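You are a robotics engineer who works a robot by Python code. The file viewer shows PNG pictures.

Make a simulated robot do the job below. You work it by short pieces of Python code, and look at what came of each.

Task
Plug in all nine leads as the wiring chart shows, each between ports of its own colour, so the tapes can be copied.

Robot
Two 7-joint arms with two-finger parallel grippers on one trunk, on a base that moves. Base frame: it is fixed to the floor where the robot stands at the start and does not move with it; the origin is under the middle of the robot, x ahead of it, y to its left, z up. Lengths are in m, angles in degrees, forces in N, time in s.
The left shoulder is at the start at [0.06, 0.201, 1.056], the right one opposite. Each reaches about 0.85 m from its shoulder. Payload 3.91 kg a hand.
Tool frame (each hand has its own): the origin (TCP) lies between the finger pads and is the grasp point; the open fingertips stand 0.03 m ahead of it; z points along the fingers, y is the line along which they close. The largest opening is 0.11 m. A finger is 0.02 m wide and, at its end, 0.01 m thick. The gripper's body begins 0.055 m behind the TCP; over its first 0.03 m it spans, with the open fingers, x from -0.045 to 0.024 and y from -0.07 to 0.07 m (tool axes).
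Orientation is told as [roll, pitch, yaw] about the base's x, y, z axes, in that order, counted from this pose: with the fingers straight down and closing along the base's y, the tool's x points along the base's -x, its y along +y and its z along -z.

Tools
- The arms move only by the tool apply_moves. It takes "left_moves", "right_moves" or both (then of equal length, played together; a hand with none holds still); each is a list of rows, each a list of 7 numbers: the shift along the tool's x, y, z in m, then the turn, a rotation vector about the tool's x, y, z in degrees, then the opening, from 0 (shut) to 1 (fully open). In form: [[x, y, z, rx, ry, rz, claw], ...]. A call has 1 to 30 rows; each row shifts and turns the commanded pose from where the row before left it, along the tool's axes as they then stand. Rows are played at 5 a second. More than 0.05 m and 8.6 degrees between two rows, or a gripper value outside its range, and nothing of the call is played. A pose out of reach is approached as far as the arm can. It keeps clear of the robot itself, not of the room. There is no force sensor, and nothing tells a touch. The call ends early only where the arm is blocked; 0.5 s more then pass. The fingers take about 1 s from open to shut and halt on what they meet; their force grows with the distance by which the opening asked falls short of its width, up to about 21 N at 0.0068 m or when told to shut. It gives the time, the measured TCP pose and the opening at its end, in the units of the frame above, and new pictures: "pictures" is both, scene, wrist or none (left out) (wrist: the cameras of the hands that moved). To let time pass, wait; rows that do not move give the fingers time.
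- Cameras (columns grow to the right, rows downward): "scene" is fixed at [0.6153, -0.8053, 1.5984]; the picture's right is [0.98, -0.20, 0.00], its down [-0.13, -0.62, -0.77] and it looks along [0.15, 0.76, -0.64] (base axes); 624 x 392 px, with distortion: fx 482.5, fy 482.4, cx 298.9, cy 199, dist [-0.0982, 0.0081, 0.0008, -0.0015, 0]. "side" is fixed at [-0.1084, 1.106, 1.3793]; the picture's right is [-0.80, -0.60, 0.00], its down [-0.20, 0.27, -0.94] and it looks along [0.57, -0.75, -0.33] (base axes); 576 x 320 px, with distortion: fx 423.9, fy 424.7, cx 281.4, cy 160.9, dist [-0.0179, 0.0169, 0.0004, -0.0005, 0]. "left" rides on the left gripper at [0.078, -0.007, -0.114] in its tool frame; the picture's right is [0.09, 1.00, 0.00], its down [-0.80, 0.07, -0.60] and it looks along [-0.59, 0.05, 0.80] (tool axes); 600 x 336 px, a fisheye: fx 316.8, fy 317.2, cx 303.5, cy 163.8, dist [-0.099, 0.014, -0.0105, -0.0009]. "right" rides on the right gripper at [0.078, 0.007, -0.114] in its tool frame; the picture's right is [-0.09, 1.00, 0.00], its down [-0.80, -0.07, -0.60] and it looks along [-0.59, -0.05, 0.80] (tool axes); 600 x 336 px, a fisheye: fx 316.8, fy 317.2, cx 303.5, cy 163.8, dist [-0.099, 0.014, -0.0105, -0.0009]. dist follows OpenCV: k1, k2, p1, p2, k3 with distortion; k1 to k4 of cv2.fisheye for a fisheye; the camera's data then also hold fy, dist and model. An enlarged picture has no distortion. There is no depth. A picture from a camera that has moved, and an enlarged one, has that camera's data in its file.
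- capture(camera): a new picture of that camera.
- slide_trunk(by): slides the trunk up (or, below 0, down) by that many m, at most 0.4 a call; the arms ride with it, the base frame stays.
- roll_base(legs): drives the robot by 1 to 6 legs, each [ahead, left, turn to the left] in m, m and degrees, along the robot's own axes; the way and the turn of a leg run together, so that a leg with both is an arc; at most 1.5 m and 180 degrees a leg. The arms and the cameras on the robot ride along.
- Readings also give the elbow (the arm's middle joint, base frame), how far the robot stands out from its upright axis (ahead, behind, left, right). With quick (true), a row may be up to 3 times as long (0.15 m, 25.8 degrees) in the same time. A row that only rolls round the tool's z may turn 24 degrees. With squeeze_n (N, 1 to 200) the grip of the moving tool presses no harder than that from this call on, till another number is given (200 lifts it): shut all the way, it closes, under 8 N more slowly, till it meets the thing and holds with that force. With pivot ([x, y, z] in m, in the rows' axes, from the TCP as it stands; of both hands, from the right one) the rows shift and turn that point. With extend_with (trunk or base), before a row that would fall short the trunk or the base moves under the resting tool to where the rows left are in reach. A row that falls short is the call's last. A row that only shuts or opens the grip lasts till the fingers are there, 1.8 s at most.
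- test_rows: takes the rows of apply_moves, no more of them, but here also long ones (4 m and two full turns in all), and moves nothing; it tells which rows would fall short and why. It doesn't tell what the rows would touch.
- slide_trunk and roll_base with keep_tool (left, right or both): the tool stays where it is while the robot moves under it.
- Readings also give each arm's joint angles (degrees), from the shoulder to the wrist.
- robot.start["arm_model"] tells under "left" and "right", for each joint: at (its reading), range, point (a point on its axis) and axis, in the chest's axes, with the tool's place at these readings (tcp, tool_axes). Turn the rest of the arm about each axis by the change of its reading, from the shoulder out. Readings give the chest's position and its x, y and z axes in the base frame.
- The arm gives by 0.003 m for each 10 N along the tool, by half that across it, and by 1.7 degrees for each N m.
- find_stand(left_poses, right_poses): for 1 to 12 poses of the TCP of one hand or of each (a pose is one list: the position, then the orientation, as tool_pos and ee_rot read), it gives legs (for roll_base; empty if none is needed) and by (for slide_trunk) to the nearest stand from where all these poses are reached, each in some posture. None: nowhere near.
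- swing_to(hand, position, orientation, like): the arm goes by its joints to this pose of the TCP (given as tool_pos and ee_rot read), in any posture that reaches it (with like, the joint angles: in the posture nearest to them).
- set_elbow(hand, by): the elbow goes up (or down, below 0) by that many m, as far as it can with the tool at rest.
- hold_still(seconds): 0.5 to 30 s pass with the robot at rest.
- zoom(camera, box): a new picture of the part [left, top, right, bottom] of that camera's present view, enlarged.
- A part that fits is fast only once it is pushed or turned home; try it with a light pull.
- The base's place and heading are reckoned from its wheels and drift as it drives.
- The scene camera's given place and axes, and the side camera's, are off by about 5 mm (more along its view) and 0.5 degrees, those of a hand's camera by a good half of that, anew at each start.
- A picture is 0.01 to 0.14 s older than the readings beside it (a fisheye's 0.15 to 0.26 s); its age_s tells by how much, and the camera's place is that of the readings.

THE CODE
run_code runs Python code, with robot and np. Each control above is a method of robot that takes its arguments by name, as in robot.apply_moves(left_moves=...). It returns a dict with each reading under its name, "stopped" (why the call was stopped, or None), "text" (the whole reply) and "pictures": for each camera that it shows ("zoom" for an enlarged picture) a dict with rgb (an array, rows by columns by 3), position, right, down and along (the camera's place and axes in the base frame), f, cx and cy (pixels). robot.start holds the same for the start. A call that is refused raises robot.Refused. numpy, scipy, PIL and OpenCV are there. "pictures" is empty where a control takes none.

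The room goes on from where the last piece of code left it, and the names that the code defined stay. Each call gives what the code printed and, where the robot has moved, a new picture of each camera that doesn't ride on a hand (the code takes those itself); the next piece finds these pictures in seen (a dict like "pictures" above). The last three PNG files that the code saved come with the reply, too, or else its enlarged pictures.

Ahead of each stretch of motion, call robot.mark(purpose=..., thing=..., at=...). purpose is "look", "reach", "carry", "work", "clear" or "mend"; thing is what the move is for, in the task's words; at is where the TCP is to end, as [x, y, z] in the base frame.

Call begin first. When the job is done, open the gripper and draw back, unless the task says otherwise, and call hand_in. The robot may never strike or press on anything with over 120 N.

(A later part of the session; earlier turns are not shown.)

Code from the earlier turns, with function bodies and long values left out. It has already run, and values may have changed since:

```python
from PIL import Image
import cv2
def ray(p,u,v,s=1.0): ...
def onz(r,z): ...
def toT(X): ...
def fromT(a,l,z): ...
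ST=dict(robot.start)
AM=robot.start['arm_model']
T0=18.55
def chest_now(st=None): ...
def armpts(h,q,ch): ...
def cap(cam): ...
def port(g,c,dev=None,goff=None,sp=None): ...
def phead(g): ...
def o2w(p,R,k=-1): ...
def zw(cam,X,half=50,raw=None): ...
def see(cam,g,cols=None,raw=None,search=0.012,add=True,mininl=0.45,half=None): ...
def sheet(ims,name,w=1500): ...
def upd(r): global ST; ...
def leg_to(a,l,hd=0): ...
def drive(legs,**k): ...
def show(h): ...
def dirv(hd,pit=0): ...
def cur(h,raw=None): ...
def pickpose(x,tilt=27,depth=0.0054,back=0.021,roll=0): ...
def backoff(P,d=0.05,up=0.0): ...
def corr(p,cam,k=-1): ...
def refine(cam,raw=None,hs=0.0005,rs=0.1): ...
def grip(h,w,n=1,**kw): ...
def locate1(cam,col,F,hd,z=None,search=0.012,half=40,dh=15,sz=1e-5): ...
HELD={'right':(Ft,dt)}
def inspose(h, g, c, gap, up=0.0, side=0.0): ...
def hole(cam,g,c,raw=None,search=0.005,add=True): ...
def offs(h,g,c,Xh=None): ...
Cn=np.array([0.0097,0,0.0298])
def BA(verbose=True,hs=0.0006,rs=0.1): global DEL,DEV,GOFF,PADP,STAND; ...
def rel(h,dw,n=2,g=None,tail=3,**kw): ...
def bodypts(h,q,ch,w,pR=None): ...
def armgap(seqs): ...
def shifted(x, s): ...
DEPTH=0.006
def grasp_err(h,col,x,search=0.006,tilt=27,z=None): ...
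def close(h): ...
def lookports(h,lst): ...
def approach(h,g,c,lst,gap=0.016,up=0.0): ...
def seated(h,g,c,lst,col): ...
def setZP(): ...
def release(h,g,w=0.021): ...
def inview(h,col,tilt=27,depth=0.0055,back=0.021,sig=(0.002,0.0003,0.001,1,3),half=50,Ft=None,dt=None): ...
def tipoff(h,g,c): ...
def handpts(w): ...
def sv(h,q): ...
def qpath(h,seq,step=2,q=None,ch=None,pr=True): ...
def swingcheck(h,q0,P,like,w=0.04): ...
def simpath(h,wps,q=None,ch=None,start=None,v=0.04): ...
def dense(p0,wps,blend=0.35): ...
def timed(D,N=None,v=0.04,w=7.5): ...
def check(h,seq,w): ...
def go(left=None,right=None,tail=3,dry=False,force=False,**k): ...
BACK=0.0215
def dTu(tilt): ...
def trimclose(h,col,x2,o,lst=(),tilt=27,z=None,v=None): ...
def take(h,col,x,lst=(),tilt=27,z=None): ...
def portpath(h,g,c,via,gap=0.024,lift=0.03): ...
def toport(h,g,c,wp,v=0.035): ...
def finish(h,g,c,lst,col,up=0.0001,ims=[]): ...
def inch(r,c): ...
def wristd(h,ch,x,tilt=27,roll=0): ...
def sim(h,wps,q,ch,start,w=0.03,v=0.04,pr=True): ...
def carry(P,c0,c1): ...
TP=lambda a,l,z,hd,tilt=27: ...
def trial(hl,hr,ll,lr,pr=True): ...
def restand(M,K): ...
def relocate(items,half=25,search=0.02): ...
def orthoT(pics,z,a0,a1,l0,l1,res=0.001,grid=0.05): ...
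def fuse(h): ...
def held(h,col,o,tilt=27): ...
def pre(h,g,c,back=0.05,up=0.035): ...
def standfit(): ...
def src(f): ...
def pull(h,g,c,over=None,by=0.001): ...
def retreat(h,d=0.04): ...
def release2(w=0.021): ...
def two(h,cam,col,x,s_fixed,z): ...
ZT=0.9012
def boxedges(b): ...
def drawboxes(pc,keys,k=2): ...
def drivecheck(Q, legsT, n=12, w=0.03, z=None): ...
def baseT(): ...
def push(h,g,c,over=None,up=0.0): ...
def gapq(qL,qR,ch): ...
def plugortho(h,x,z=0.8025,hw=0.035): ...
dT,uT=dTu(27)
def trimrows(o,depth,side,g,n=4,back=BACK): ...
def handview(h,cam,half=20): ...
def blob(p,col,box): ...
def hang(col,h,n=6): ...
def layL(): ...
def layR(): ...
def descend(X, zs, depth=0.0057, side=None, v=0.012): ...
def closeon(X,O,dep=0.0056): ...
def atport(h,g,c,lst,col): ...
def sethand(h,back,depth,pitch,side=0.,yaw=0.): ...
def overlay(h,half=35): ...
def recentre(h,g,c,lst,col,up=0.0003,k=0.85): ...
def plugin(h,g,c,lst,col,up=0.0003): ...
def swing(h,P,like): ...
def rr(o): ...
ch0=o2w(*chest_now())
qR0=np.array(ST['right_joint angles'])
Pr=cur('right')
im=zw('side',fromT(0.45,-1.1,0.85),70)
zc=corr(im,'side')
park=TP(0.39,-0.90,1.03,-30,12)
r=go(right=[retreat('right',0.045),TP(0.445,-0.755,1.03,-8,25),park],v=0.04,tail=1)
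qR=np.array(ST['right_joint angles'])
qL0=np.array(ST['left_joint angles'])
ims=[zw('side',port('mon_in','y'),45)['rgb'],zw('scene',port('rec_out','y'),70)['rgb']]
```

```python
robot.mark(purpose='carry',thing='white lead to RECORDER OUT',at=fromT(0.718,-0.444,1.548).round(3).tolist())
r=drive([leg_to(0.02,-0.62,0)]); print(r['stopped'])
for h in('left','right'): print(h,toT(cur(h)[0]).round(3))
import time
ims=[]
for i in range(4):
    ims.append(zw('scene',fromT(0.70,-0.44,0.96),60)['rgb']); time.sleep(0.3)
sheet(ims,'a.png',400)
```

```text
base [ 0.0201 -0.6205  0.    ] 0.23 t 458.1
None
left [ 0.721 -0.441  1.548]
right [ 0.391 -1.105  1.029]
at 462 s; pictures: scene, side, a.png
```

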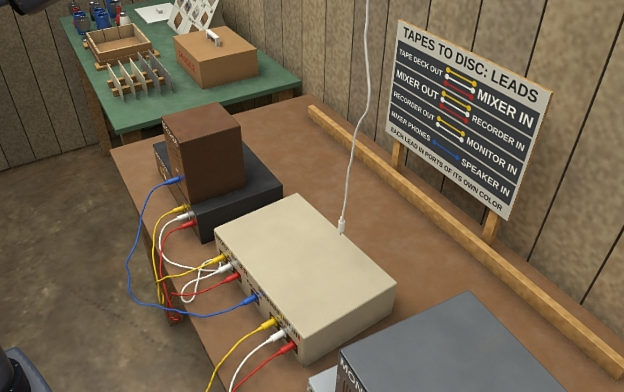

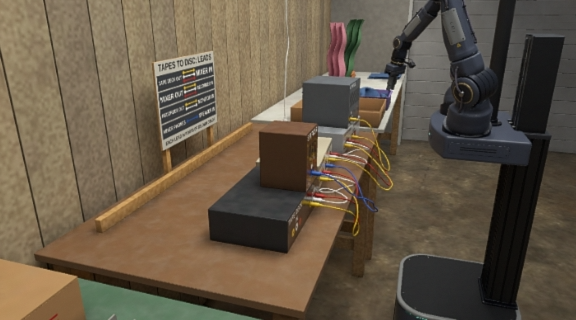

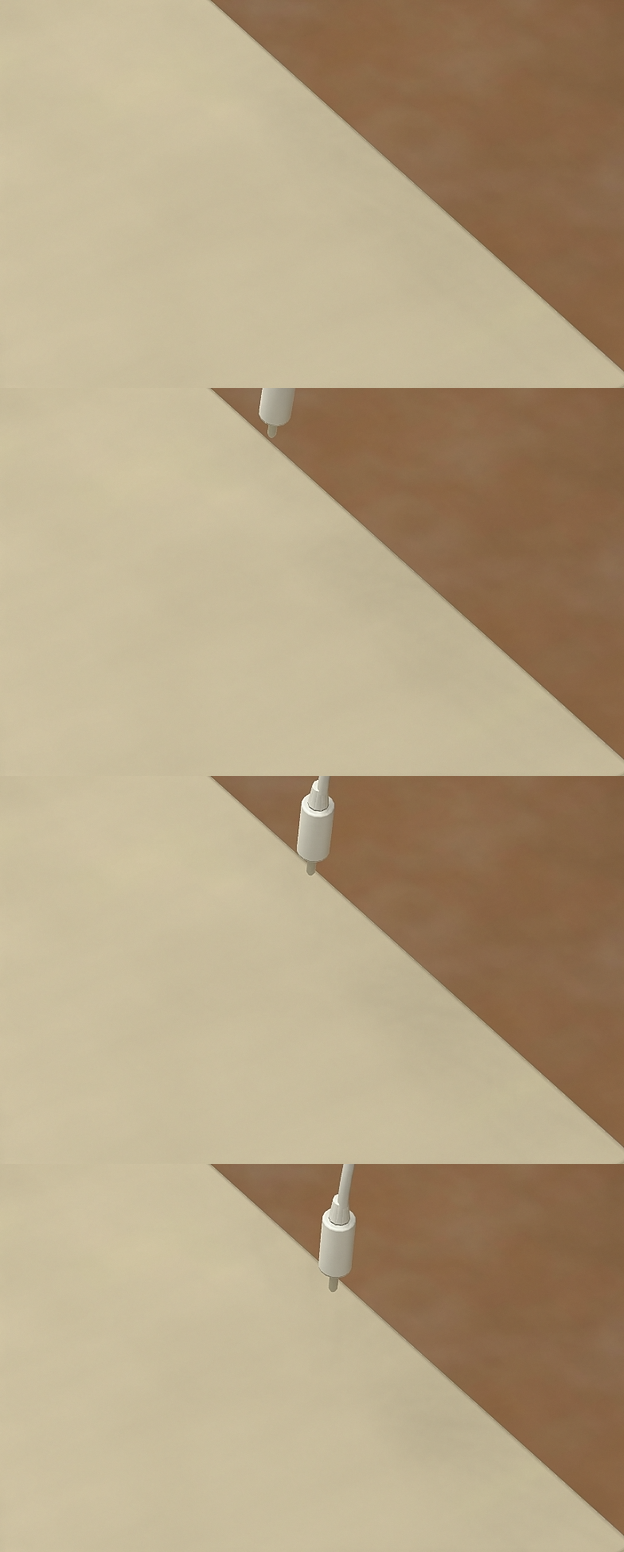

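```python
upd(robot.hold_still(seconds=12))
Z=[zw('scene',fromT(0.72,-0.42,1.0),60) for i in range(3)]
Zs=zw('side',fromT(0.72,-0.42,1.0),40)
sheet([z['rgb'] for z in Z]+[Zs['rgb']],'a.png',1300)
```

```text
at 476 s; pictures: scene, side, a.png
```

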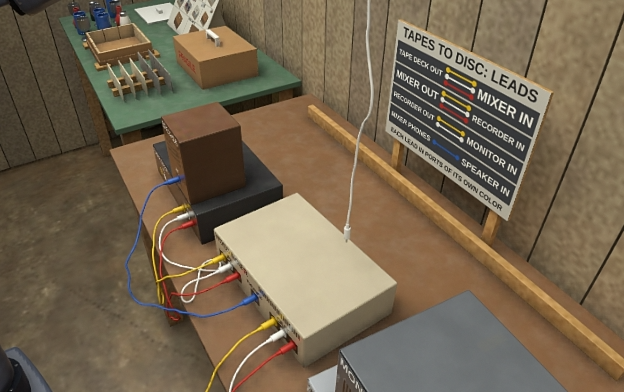

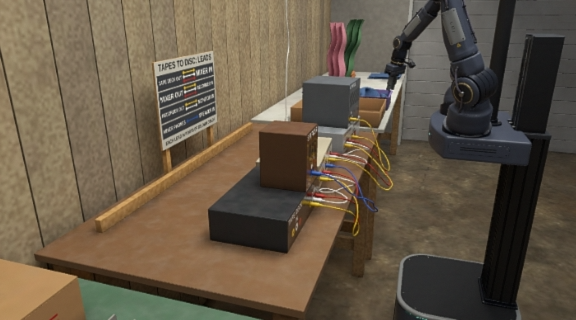

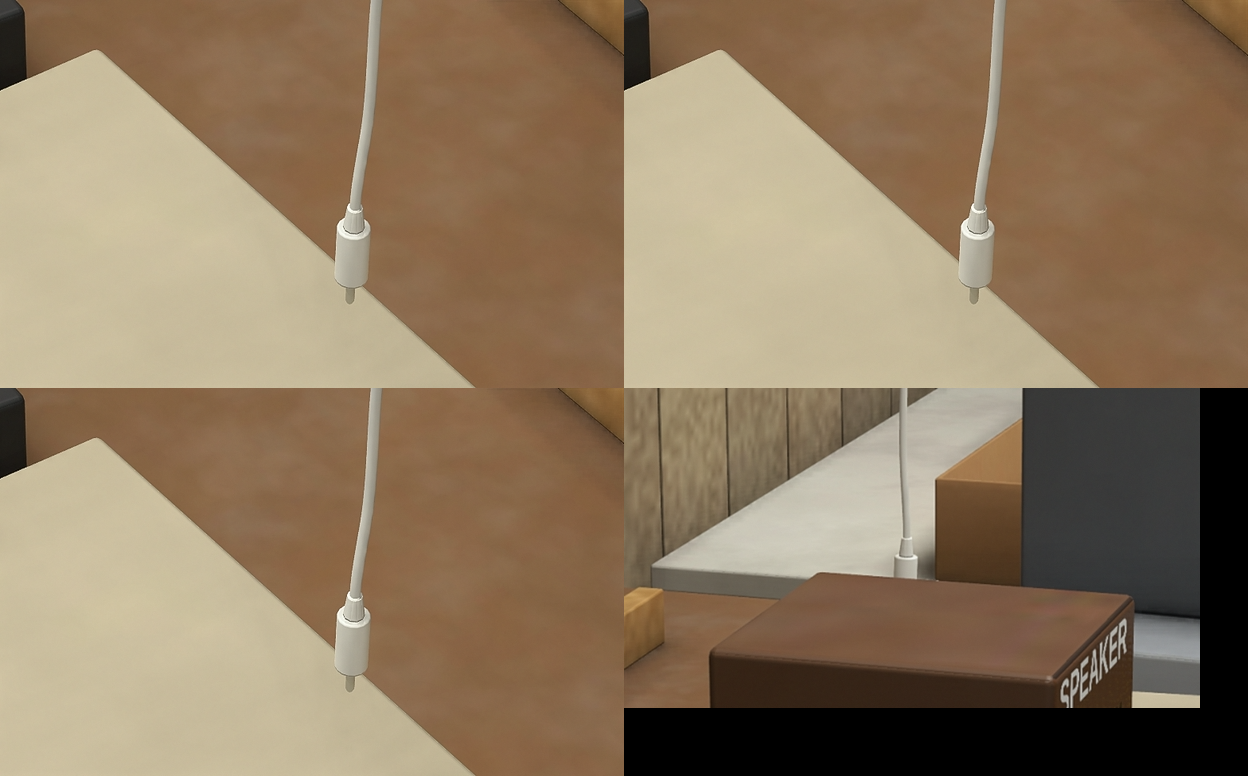

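```python
def tri2(r1,r2):
    A=np.c_[r1[1],-r2[1]]; t=np.linalg.lstsq(A,r2[0]-r1[0],rcond=None)[0]; X1=r1[0]+t[0]*r1[1]; X2=r2[0]+t[1]*r2[1]; return (X1+X2)/2,np.linalg.norm(X1-X2)
c1=corr(Z[0],'scene'); c2=corr(Zs,'side')
Xb,e=tri2(ray(c1,354,228),ray(c2,906-624,556-388)); print('barrel top',toT(Xb),e)
r_=ray(c1,350,302); t=np.linalg.lstsq(r_[1][:2,None],(Xb-r_[0])[:2],rcond=None)[0][0]; tip=r_[0]+t*r_[1]; print('tip',toT(tip))
p=cur('left')[0]; zt=p[2]-(tip[2]-0.896); print('zt',zt)
ch=o2w(*chest_now()); qL0=np.array(ST['left_joint angles']); qR=np.array(ST['right_joint angles'])
pt=toT(p)
W=[TP(pt[0],pt[1],zt,2,90),TP(0.64,-0.50,zt-0.165,8,50),TP(0.505,-0.59,1.12,4,30),TP(0.435,-0.69,1.02,-2,27),TP(0.432,-0.79,0.945,-3,27)]
P1=inspose('left','rec_out','w',0.03); d=dirv(phead('rec_out')); print(toT(P1[0]))
W+=[(P1[0]-0.025*d+[0,0,0.012],P1[1]),P1]
q,_=sim('left',W,qL0,ch,cur('left')); print(gapq(q,qR,ch))
Ft,dt=HELD['left']
for P in W+[inspose('left','rec_out','w',0)]:
    E=P[0]+P[1]@(Ft-0.05*dt); print(toT(E).round(3),'dist to tip',np.linalg.norm(E-np.r_[tip[:2],0.9]).round(3))
print(toT(port('rec_out','y')),toT(port('rec_out','w')),toT(port('mon_in','y')),toT(port('mon_in','w')))
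```

```text
barrel top [ 0.729  -0.4356  0.9906] 0.0004102880618840783
tip [ 0.7296 -0.436   0.9533]
zt 1.490934897966238
[ 0.4666 -0.8099  0.8622]
left q [-68, 84, -29, 81, -10, 19, 64] err 0.0 minsv 0.038 endsv 0.089 dq 7.2 N 25 arm 0.066 mon hand 0.044 mon
0.059
[ 0.733 -0.441  1.458] dist to tip 0.559
[ 0.629 -0.502  1.293] dist to tip 0.411
[ 0.483 -0.592  1.093] dist to tip 0.35
[ 0.412 -0.69   0.994] dist to tip 0.418
[ 0.409 -0.789  0.919] dist to tip 0.478
[ 0.418 -0.807  0.848] dist to tip 0.487
[ 0.443 -0.809  0.836] dist to tip 0.474
[ 0.473 -0.811  0.836] dist to tip 0.458
[ 0.5252 -0.7819  0.8363] [ 0.5232 -0.8139  0.8363] [ 0.5286 -0.727   0.9313] [ 0.5266 -0.759   0.9313]
at 476 s; pictures: none, as the robot has not moved
```

```python
W=[TP(pt[0],pt[1],zt,2,90),TP(0.64,-0.50,zt-0.165,8,50),TP(0.505,-0.59,1.125,4,30),TP(0.438,-0.70,1.03,-2,27),TP(0.435,-0.80,0.96,-3,27)]
W+=[(P1[0]-0.018*d+[0,0,0.02],P1[1])]
seqs=go(left=W,dry=True,v=0.04); armgap(seqs)
qpath('left',seqs['left'],3)
```

```text
left rows 25 ik 0.0 q [-71, 80, -29, 85, -10, 20, 66] arm 0.084 mon hand 0.053 mon
every row is in reach
arm gap 0.06
0 [-38, 30, -36, 52, -26, 16, 22] 0.0 sv 0.041
3 [-51, 30, -50, 67, -29, 16, 33] 0.0 sv 0.046
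6 [-55, 30, -47, 73, -26, 35, 32] 0.0 sv 0.065
9 [-60, 30, -46, 84, -24, 41, 37] 0.0 sv 0.073
12 [-65, 32, -44, 97, -22, 37, 43] 0.0 sv 0.077
15 [-68, 39, -40, 106, -19, 31, 50] 0.0 sv 0.081
18 [-73, 51, -34, 105, -15, 25, 57] 0.0 sv 0.086
21 [-74, 68, -30, 92, -11, 26, 63] 0.0 sv 0.092
24 [-71, 80, -29, 85, -10, 20, 66] 0.0 sv 0.09
at 476 s; pictures: scene, side
```

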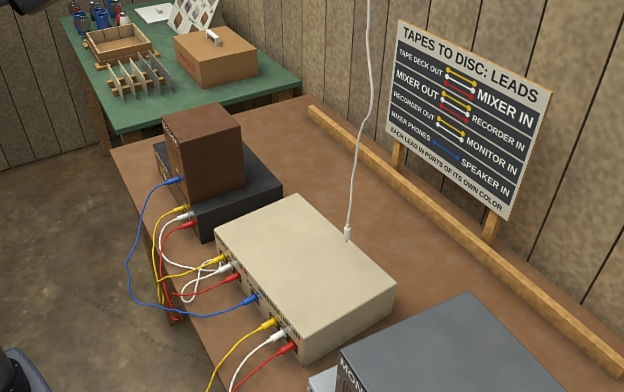

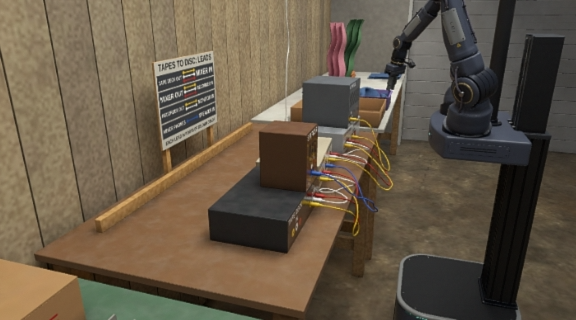

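```python
r=toport('left','rec_out','w',W,v=0.04); print(r['stopped'])
fuse('left')
raw=cap('left')
v1=see('left','rec_out',['w','r'],raw=raw); 
sheet([cv2.resize(raw['rgb'],None,fx=2,fy=2),v1],'a.png',1200)
```

```text
left rows 25 ik 0.0 q [-71, 80, -29, 85, -10, 20, 66] arm 0.084 mon hand 0.053 mon
left err mm [-2.  -0.8 -0.2] deg [-0.04  0.16  0.07]
left T [ 0.4464 -0.8089  0.882 ] rpy [  0.  -27.   14.7] w 0.0111 q [-71.6, 80.1, -29.2, 85.6, -9.2, 19.7, 65.0] chest z 1.1451 t 482.8
None
fuse left [-0.18 -0.95 -1.14] [-0.06 -0.    0.04]
left rec_out [('w', -2.97, -0.63, 10.58, 0.34), ('r', -2.87, -1.24, 11.17, 0.42)]
at 483 s; pictures: scene, side, a.png
```

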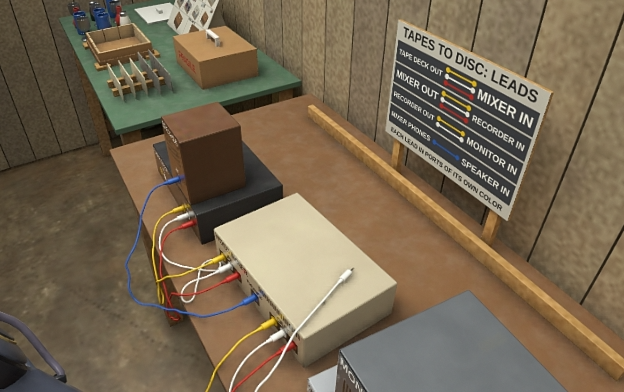

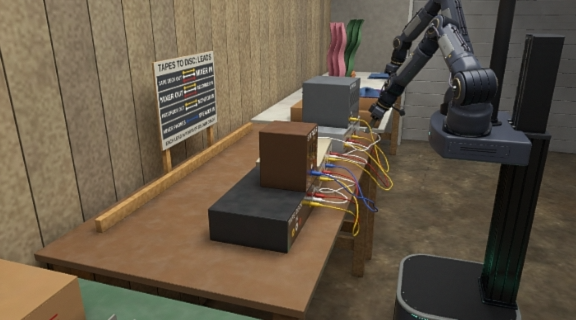

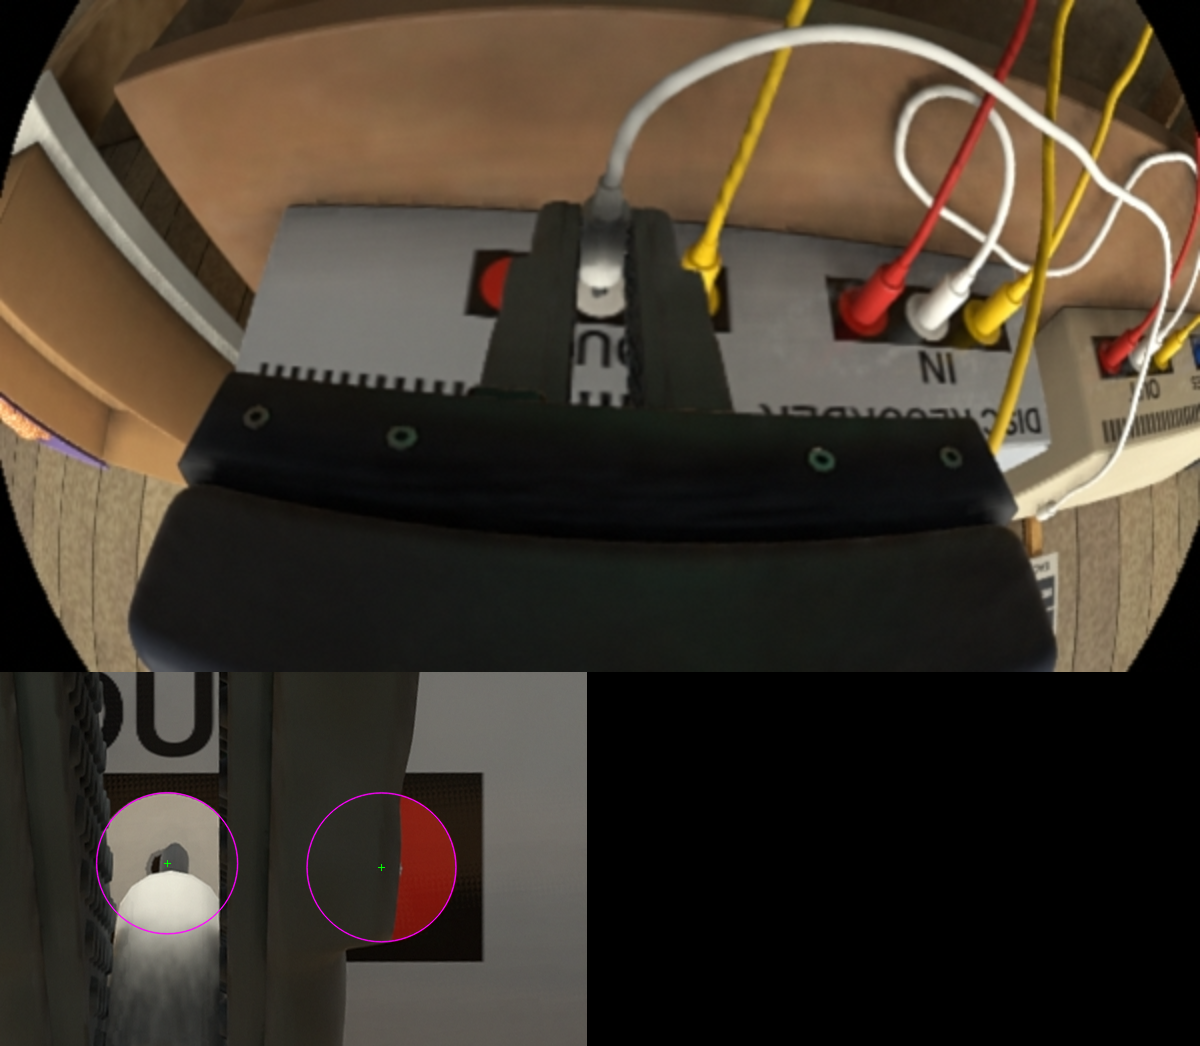

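```python
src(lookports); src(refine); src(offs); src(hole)
v1=see('left','rec_out',['r'],raw=raw,mininl=0.38); v2=see('left','rec_in',['r'],raw=raw); v3=see('left','rec_in',['y'],raw=raw); v4=see('left','mix_out',['r'],raw=raw); v5=see('left','rec_in',['w'],raw=raw,add=False)
sheet([v1,v2,v3,v4,v5],'a.png',1200)
```

```text
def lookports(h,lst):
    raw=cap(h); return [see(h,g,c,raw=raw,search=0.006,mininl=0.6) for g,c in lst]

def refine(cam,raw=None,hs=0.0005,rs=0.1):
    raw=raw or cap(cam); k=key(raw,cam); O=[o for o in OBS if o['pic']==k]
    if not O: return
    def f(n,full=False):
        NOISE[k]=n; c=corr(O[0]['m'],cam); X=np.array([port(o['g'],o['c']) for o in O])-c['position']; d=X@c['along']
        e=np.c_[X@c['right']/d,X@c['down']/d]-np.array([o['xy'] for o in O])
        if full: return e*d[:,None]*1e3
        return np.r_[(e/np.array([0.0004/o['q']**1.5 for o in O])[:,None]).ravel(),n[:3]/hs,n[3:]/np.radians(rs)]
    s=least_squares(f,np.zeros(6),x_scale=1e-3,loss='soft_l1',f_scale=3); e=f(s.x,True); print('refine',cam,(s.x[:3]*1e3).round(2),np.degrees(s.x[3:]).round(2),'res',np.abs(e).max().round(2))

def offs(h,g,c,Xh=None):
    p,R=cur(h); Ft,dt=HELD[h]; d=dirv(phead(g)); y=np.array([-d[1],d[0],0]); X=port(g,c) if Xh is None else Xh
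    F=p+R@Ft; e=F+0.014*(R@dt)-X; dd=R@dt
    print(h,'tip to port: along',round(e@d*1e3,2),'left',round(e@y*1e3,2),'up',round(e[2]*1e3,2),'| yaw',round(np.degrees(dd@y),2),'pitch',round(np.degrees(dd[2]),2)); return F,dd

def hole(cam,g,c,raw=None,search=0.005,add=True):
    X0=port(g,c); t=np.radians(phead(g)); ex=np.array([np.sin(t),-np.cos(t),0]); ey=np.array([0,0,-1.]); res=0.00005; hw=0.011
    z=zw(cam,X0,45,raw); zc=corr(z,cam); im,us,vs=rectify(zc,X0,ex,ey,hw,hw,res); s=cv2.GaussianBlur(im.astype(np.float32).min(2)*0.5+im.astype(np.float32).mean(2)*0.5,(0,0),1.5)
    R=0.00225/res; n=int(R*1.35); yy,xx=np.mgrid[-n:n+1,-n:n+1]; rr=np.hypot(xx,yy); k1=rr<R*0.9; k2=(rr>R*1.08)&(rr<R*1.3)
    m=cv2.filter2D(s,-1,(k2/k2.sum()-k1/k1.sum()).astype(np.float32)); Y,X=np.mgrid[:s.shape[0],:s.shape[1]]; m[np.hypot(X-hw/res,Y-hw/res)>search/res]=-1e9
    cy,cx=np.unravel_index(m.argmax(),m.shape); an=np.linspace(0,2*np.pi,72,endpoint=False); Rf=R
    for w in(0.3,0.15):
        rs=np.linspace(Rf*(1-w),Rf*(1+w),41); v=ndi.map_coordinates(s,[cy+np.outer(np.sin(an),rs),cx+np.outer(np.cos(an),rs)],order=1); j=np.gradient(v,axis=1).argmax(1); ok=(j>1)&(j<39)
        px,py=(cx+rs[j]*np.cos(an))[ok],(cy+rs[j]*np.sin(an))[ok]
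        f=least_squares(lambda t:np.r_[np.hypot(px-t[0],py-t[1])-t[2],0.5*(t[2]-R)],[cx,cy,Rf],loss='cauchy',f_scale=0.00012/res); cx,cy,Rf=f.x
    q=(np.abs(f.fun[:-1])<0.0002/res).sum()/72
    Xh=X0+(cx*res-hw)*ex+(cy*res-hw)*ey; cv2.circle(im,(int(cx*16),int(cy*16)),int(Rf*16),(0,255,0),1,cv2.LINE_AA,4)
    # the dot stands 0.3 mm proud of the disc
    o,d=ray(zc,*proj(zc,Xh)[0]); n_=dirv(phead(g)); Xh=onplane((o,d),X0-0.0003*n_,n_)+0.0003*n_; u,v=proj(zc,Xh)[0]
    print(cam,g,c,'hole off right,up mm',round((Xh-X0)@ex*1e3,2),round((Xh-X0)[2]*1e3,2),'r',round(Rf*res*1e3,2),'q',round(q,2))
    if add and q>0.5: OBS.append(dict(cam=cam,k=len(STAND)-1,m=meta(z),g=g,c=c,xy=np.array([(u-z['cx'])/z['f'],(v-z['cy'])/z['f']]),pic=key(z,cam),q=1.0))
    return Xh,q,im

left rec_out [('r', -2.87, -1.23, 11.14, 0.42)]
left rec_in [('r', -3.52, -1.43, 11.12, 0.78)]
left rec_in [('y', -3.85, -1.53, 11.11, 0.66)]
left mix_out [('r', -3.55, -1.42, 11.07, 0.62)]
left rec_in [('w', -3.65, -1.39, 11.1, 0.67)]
at 483 s; pictures: a.png
```

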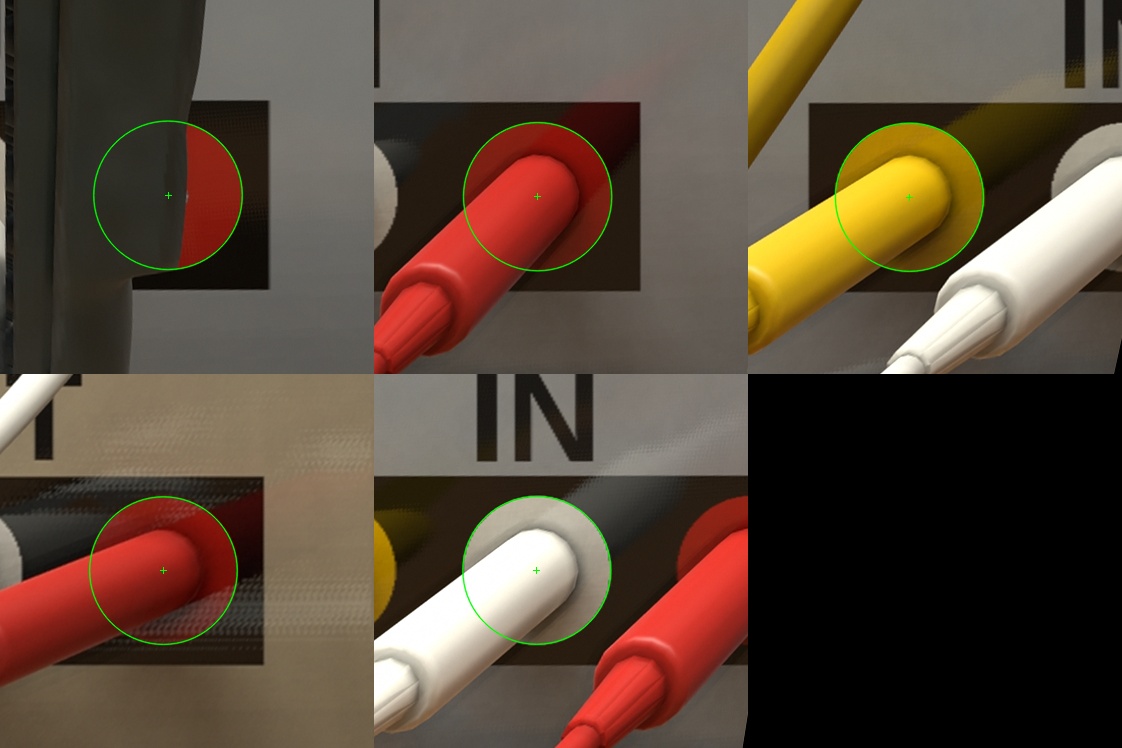

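```python
standfit(); offs('left','rec_out','w')
P1=inspose('left','rec_out','w',0.024)
r=toport('left','rec_out','w',[P1],v=0.015); print(r['stopped'])
LQ=[('rec_out','r'),('rec_in','r'),('rec_in','w'),('rec_in','y'),('mix_out','r')]
ims=atport('left','rec_out','w',LQ,'w')
sheet(ims+[overlay('left')],'a.png',1500)
```

```text
stand [-0.0024 -0.006  -0.0085] cost 0.3 n 4 base [ 0.0202 -0.6246  0.    ] 0.27
left tip to port: along -34.97 left -2.42 up 21.75 | yaw 0.03 pitch -0.16
left rows 5 ik 0.0 q [-67, 84, -29, 81, -10, 19, 64] arm 0.06 mon hand 0.038 mon
left err mm [ 1.5 -2.2 -1.5] deg [-0.03 -0.25 -0.34]
left T [ 0.4732 -0.8129  0.8607] rpy [ -0.1 -27.4  14.3] w 0.0111 q [-67.8, 84.1, -29.1, 80.6, -9.6, 18.9, 63.7] chest z 1.1451 t 484.5
None
left rec_out w hole off right,up mm 1.29 -1.73 r 2.28 q 1.0
left rec_out [('r', 1.52, -1.72, 11.18, 0.5)]
left rec_in [('r', 0.55, -1.91, 11.17, 0.74)]
left rec_in [('w', 0.36, -1.99, 11.13, 0.65)]
left rec_in [('y', -0.03, -2.05, 11.18, 0.59)]
left mix_out [('r', -0.71, -2.23, 11.17, 0.62)]
refine left [0.61 1.52 0.93] [ 0.1  -0.04 -0.04] res 0.05
left in hand: dF(along,side,up) mm [0.38 0.12 0.04] dyaw 0.11 dpitch 1.35 [20]
held back,depth,pitch 22.2 5.0 1.2
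left tip to port: along -9.3 left -2.14 up -1.06 | yaw -0.28 pitch 1.62
at 485 s; pictures: scene, side, a.png
```

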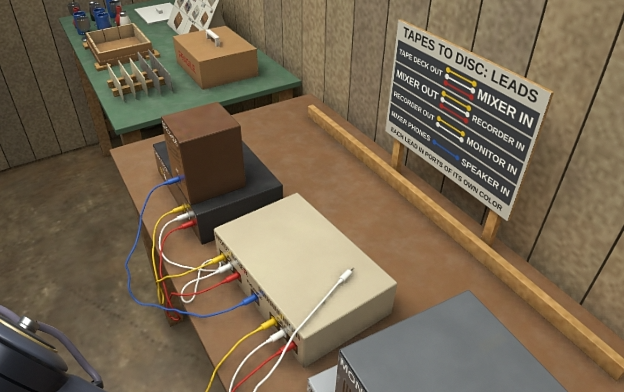

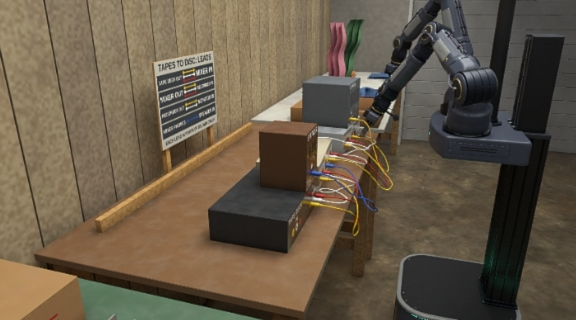

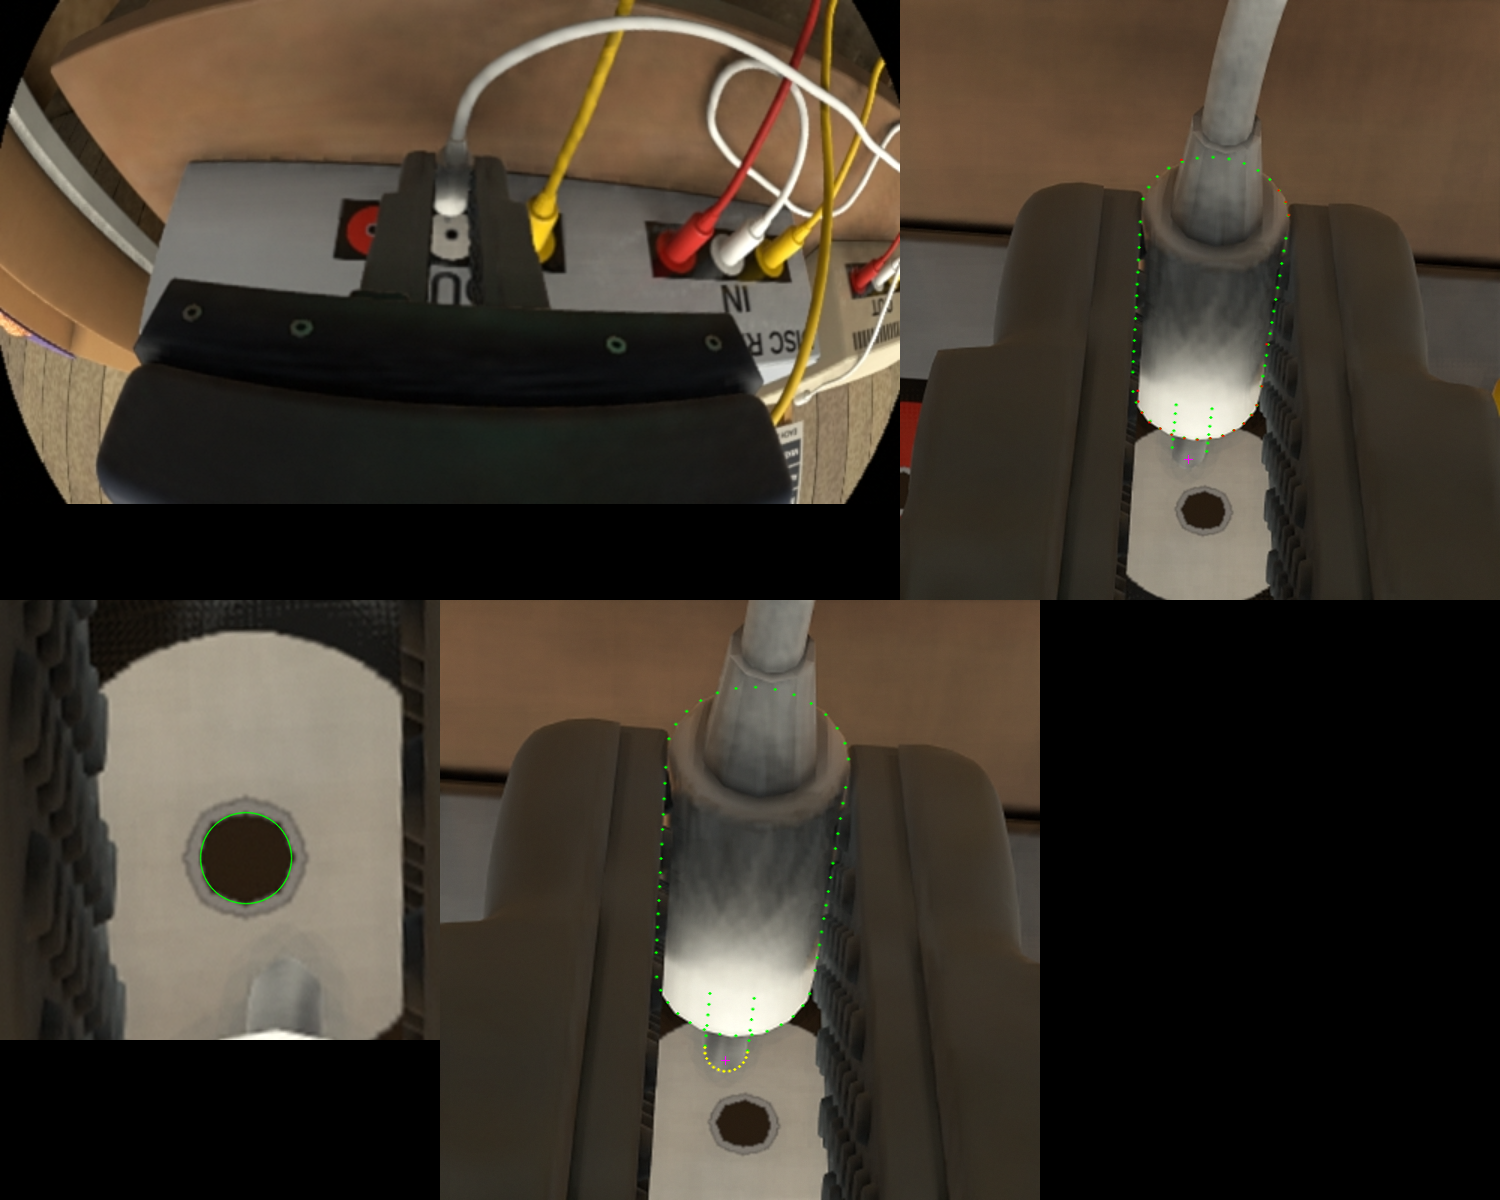

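```python
robot.mark(purpose='work',thing='white lead plug into RECORDER OUT',at=inspose('left','rec_out','w',0)[0].round(3).tolist())
ok,ims=plugin('left','rec_out','w',LQ,'w',up=0.0003); print(ok)
sheet(ims+[overlay('left')],'a.png',1300)
```

```text
left rows 2 ik 0.0 q [-65, 83, -28, 79, -10, 21, 62] arm 0.051 mon hand 0.029 mon
left err mm [ 1.5 -1.5  0.5] deg [-0.43  0.22 -0.06]
left T [ 0.4805 -0.8126  0.8636] rpy [ -0.4 -25.5  14.6] w 0.0111 q [-64.9, 83.0, -27.3, 79.0, -9.8, 21.0, 61.4] chest z 1.1451 t 485.6
left rec_out w hole off right,up mm 0.7 -0.58 r 2.29 q 0.83
left rec_out [('r', 0.6, -0.45, 11.09, 0.62)]
left rec_in [('r', 0.95, -0.61, 11.06, 0.75)]
left rec_in [('w', 1.05, -0.6, 11.03, 0.66)]
left rec_in [('y', 1.02, -0.73, 11.07, 0.71)]
left mix_out [('r', 1.0, -0.99, 11.06, 0.58)]
refine left [-0.5   0.47  0.69] [ 0.05 -0.01  0.01] res 0.07
left tip to port: along -2.4 left 0.32 up 0.28 | yaw 0.05 pitch -0.43
left rec_out [('r', 1.25, 0.35, 11.15, 0.82)]
left rec_in [('r', 0.35, 0.18, 11.14, 0.74)]
left rec_in [('w', 0.15, 0.23, 11.12, 0.65)]
left rec_in [('y', -0.21, 0.14, 11.17, 0.7)]
left mix_out [('r', -0.79, 0.24, 11.15, 0.62)]
refine left [ 0.57  1.34 -0.89] [ 0.02  0.01 -0.04] res 0.06
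left in hand: dF(along,side,up) mm [-0.15 -0.02 -0.01] dyaw -0.04 dpitch 0.0 [15]
left SEAT -0.07 (home ~ +0.1, short ~ -2) | along -0.73 left 0.09 up 0.45 pitch -0.89
left rec_out [('r', 0.23, 0.93, 11.08, 0.81)]
left rec_in [('r', 0.14, 0.75, 11.09, 0.73)]
left rec_in [('w', 0.13, 0.71, 11.06, 0.65)]
left rec_in [('y', -0.05, 0.62, 11.12, 0.71)]
left mix_out [('r', -0.2, 0.51, 11.08, 0.62)]
refine left [ 0.02  0.24 -0.87] [ 0.04  0.03 -0.04] res 0.06
left in hand: dF(along,side,up) mm [-0.19 -0.   -0.01] dyaw -0.02 dpitch -0.01 [16]
left SEAT -0.16 (home ~ +0.1, short ~ -2) | along -0.75 left 0.11 up 0.39 pitch -0.18
True
at 488 s; pictures: scene, side, a.png
```

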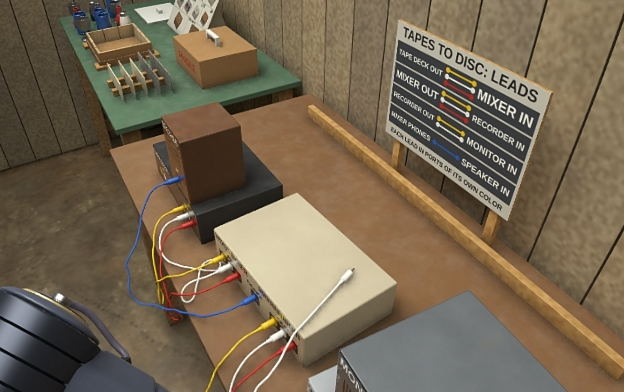

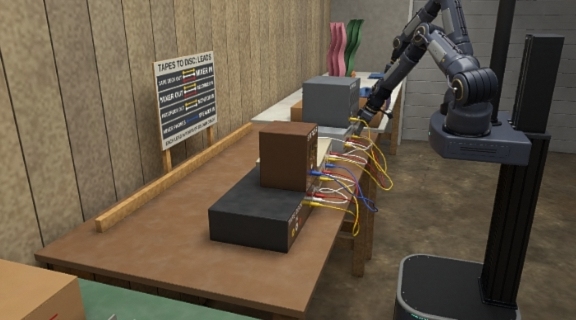

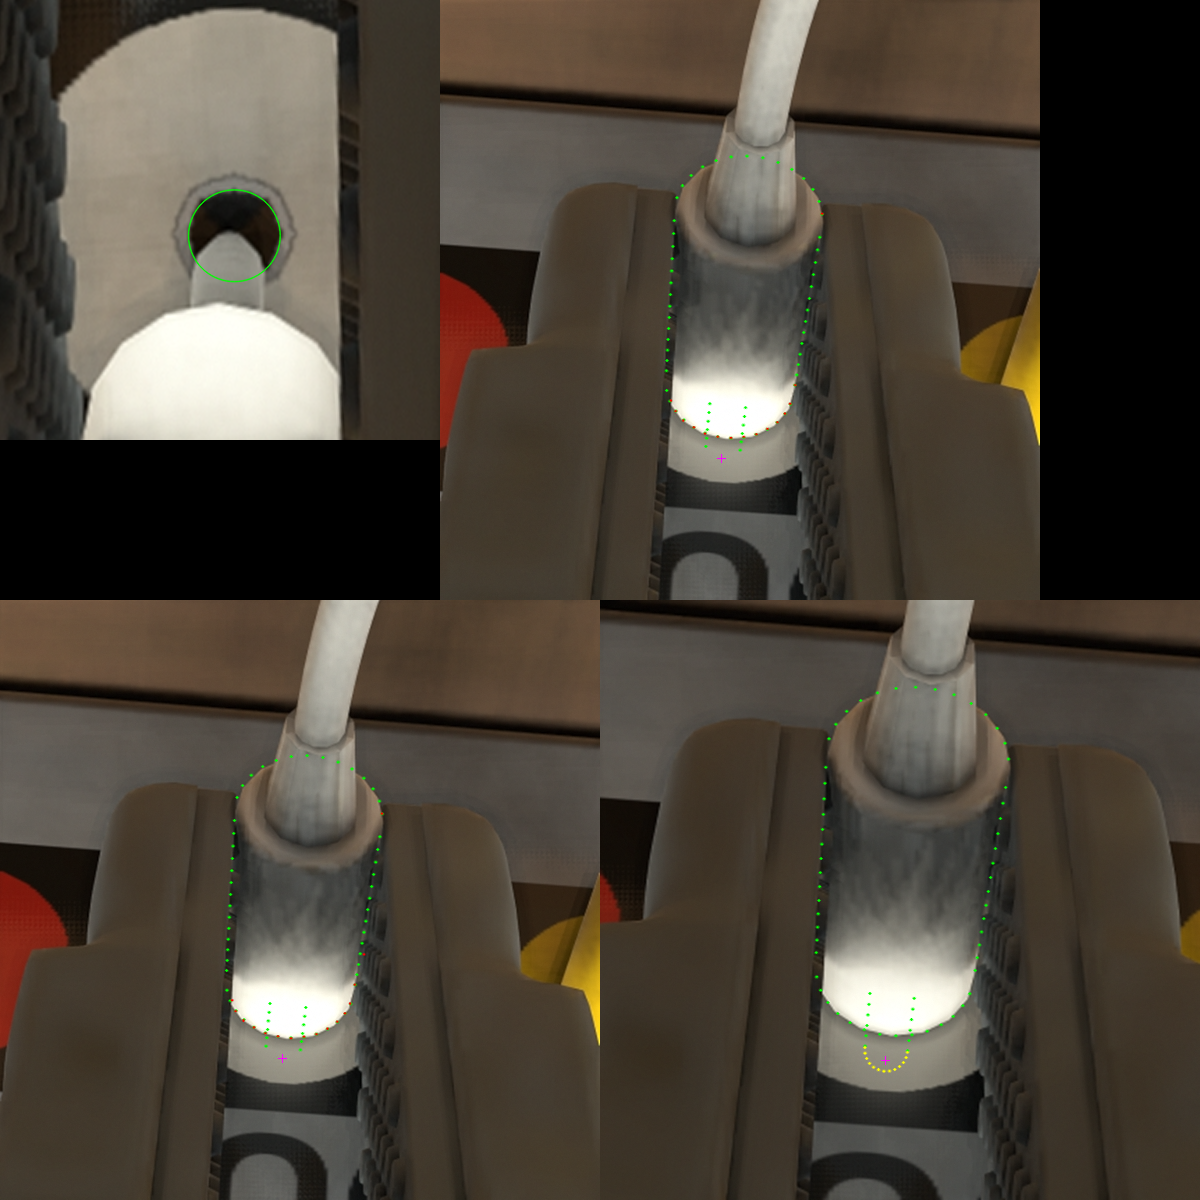

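```python
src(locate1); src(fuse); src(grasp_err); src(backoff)
cs=corr(cap('scene'),'scene')
Xc=onz(ray(cs,346,276),ZT); Xt=onz(ray(cs,354,269),ZT); Xb=onz(ray(cs,335,287),ZT); dd=toT(Xt)-toT(Xb); hd=np.degrees(np.arctan2(dd[1],dd[0])); print(toT(Xc),hd)
res=locate1('scene','w',Xc,T0+hd,z=ZT,half=22,search=0.012,dh=24); print([type(a) for a in res] if isinstance(res,tuple) else res)
```

```text
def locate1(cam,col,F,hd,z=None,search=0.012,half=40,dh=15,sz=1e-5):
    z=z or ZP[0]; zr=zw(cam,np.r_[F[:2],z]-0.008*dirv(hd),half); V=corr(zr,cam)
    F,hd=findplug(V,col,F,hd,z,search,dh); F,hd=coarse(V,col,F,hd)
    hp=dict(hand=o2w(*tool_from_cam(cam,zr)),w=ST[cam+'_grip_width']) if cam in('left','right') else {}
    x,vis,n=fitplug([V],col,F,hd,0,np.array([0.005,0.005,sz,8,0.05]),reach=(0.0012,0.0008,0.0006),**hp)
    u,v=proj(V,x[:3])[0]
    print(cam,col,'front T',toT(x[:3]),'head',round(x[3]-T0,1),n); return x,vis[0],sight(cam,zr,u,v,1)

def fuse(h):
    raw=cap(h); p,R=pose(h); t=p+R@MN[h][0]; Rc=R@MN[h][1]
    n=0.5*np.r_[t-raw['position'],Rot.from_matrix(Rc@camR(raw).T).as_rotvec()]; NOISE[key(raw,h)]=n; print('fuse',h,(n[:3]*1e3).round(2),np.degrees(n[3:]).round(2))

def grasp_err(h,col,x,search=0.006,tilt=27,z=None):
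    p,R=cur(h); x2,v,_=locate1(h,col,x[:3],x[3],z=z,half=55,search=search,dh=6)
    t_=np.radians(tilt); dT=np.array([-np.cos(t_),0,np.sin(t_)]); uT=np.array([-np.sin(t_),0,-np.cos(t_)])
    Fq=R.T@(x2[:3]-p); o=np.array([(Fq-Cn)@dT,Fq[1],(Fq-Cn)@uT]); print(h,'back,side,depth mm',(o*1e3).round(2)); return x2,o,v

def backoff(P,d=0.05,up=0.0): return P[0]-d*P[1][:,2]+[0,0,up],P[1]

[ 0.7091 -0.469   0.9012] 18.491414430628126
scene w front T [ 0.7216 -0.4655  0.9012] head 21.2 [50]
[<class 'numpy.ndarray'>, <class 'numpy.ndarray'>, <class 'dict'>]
at 488 s; pictures: 2752_zoom.png
```

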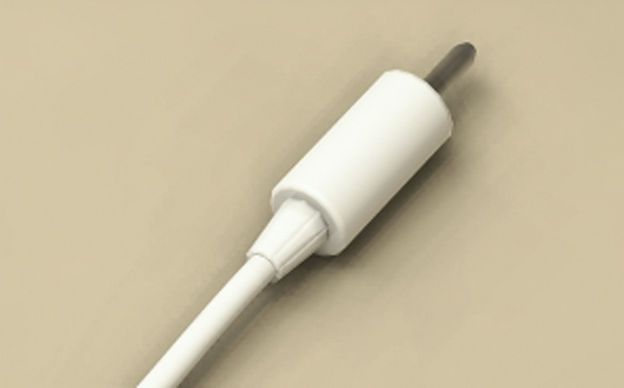

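```python
x=res[0]; Image.fromarray(res[1]).save('a.png')
ch=o2w(*chest_now()); qL0=np.array(ST['left_joint angles']); qR=np.array(ST['right_joint angles'])
PP=pickpose(x,27,DEPTH,BACK); print(toT(PP[0]),DEPTH,BACK)
WA=[retreat('left',0.045),TP(0.445,-0.805,0.985,-2,27),TP(0.455,-0.69,1.04,5,27),TP(0.56,-0.545,1.03,16,27),backoff(PP,0.035)]
q,_=sim('left',WA,qL0,ch,cur('left')); print(gapq(q,qR,ch))
q,_=sim('left',[PP],q,ch,WA[-1]); print(gapq(q,qR,ch))
P1=inspose('left','mon_in','w',0.024); d=dirv(phead('mon_in')); print(toT(P1[0]))
WB=[(PP[0]+[0,0,0.035],PP[1]),TP(0.58,-0.53,1.03,14,27),TP(0.45,-0.66,1.05,2,27),TP(0.43,-0.752,1.02,-3,27),(P1[0]-0.025*d+[0,0,0.012],P1[1]),P1]
q,_=sim('left',WB,q,ch,PP,w=0.012); print(gapq(q,qR,ch))
q,_=sim('left',[inspose('left','mon_in','w',-0.004)],q,ch,P1,w=0.012); print(gapq(q,qR,ch))
```

```text
[ 0.697  -0.475   0.9262] 0.006 0.0215
left q [-27, 64, -32, 73, -11, 29, 42] err 0.0 minsv 0.083 endsv 0.083 dq 3.5 N 17 arm 0.036 mon hand 0.015 mon
0.285
left q [-24, 68, -31, 69, -11, 28, 42] err 0.0 minsv 0.081 endsv 0.081 dq 1.6 N 2 arm 0.087 mix hand 0.021 mix
0.288
[ 0.4762 -0.7555  0.9578]
left q [-66, 65, -29, 93, -13, 22, 56] err 0.0 minsv 0.081 endsv 0.088 dq 3.6 N 16 arm 0.057 mon hand 0.027 mix
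0.129
left q [-62, 67, -28, 88, -13, 25, 54] err 0.0 minsv 0.088 endsv 0.088 dq 1.8 N 2 arm 0.029 mon hand 0.007 mon
0.145
at 488 s; pictures: a.png
```

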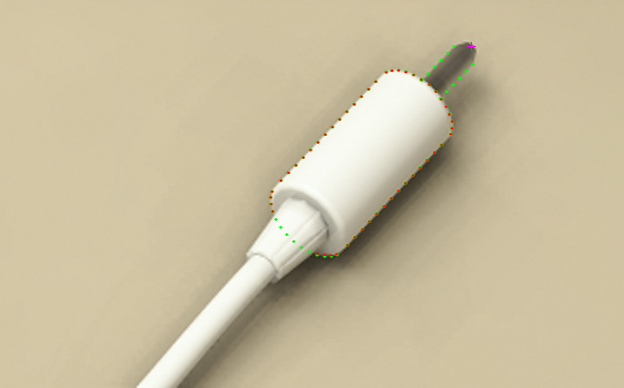

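```python
release('left','rec_out')
WA[0]=retreat('left',0.045)
robot.mark(purpose='reach',thing='second plug of the white lead',at=PP[0].round(3).tolist())
r=go(left=WA,gl=0.03,tail=4); print(r['stopped'])
fuse('left'); x1,v,_=locate1('left','w',x[:3],x[3],z=ZT,half=50)
raw=cap('left')
sheet([cv2.resize(raw['rgb'],None,fx=1.5,fy=1.5),v,zw('side',port('rec_out','w')+[0,0,0.03],45)['rgb']],'a.png',1550)
```

```text
left width 0.0209
left rows 17 ik 0.0 q [-27, 64, -32, 73, -11, 29, 42] arm 0.042 mon hand 0.02 mon
left err mm [1.7 1.6 1.2] deg [-0.07 -0.19  0.2 ]
left T [ 0.6843 -0.4798  0.9585] rpy [ -0.2 -27.1  40. ] w 0.03 q [-27.8, 63.7, -32.9, 73.1, -10.3, 28.7, 41.5] chest z 1.1448 t 493.5
None
fuse left [ 0.14 -0.38 -0.79] [-0.05 -0.01  0.08]
left w front T [ 0.7212 -0.4651  0.9012] head 21.6 [46]
at 494 s; pictures: scene, side, a.png
```

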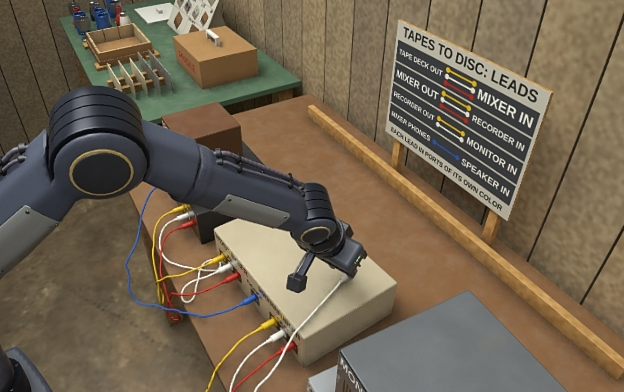

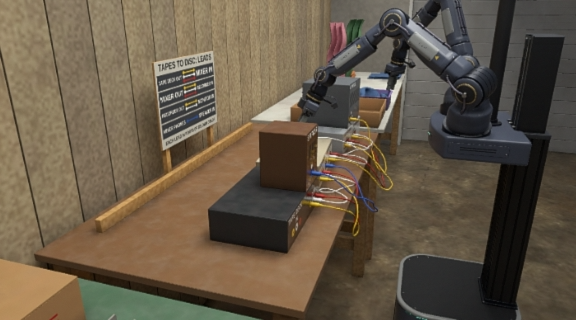

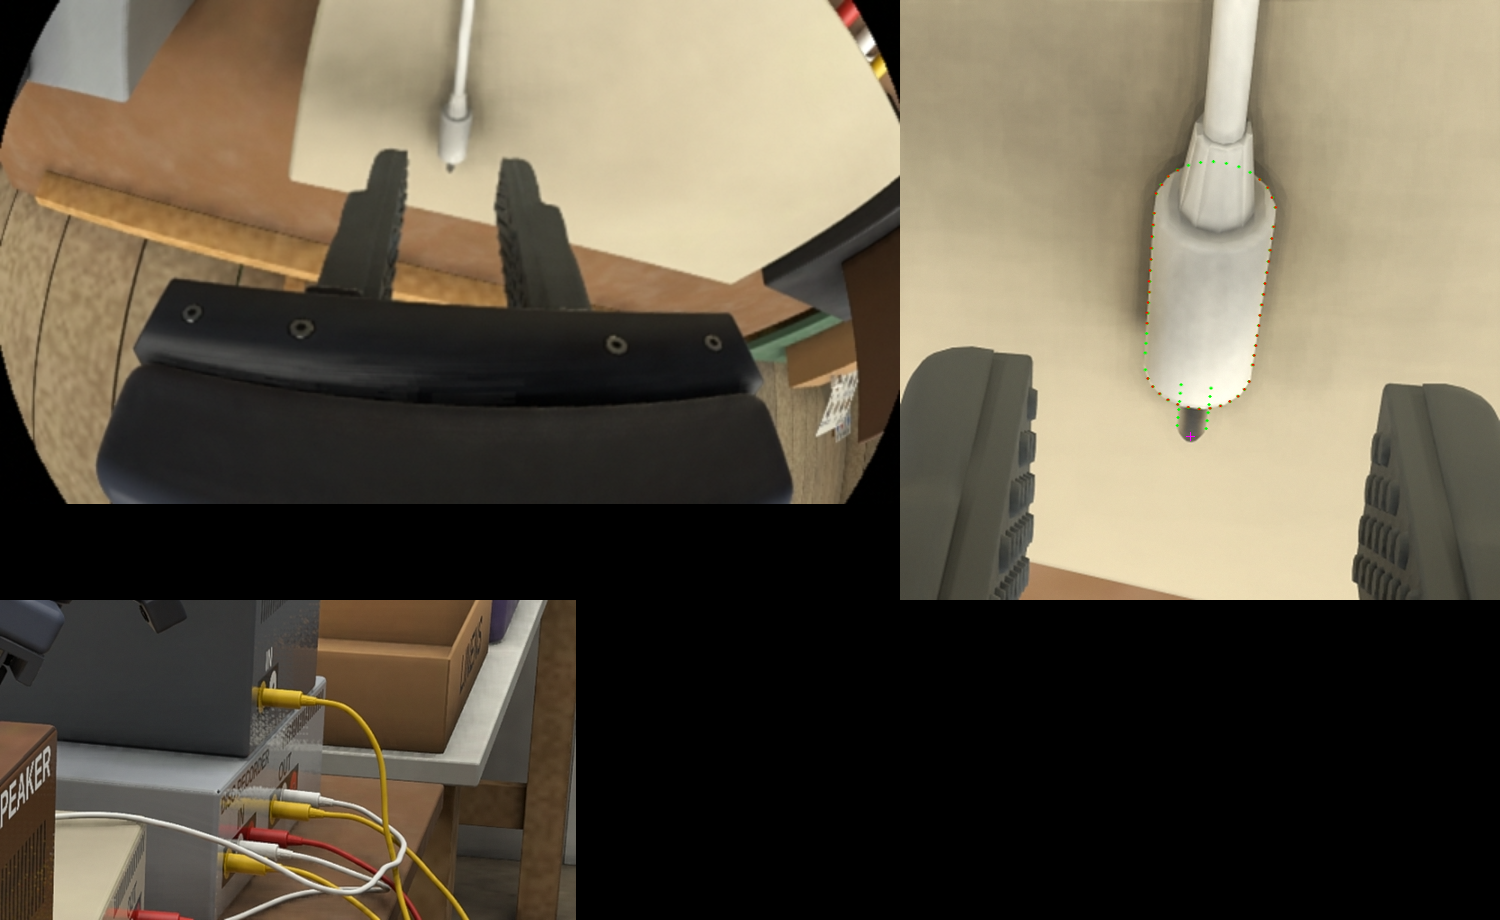

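```python
X={'left':('w',x1)}
O,ims,st=descend(X,{'left':ZT}); print(st)
if not st and abs(O['left'][1])<0.004:
    ims+=closeon(X,O)
    Ft,dt=HELD['left']; print('held back,depth,pitch',round((Ft-Cn)@dT*1e3,1),round((Ft-Cn)@uT*1e3,1),round(np.degrees(dt@uT),1))
sheet(ims,'a.png',1250)
```

```text
left rows 5 ik 0.0001 q [-25, 69, -32, 69, -10, 28, 41] arm 0.087 mix hand 0.022 mix
left err mm [ 0.1 -0.3 -0.4] deg [0.07 0.06 0.35]
left T [ 0.6967 -0.4752  0.9261] rpy [  0.1 -27.   40.4] w 0.03 q [-24.8, 68.5, -32.3, 69.0, -9.7, 27.6, 41.7] chest z 1.1448 t 495.2
fuse left [ 0.88 -0.72 -0.6 ] [0.02 0.02 0.11]
left w front T [ 0.7205 -0.4665  0.9012] head 21.4 [48]
left back,side,depth mm [20.6  -1.63  5.45]
None
left width 0.0116 trim [0. 0. 0.]
left in hand: dF(along,side,up) mm [ 0.79 -0.02 -0.14] dyaw 0.24 dpitch 0.08 [47]
held back,depth 21.4 5.3
held back,depth,pitch 21.4 5.3 0.1
at 496 s; pictures: scene, side, a.png
```

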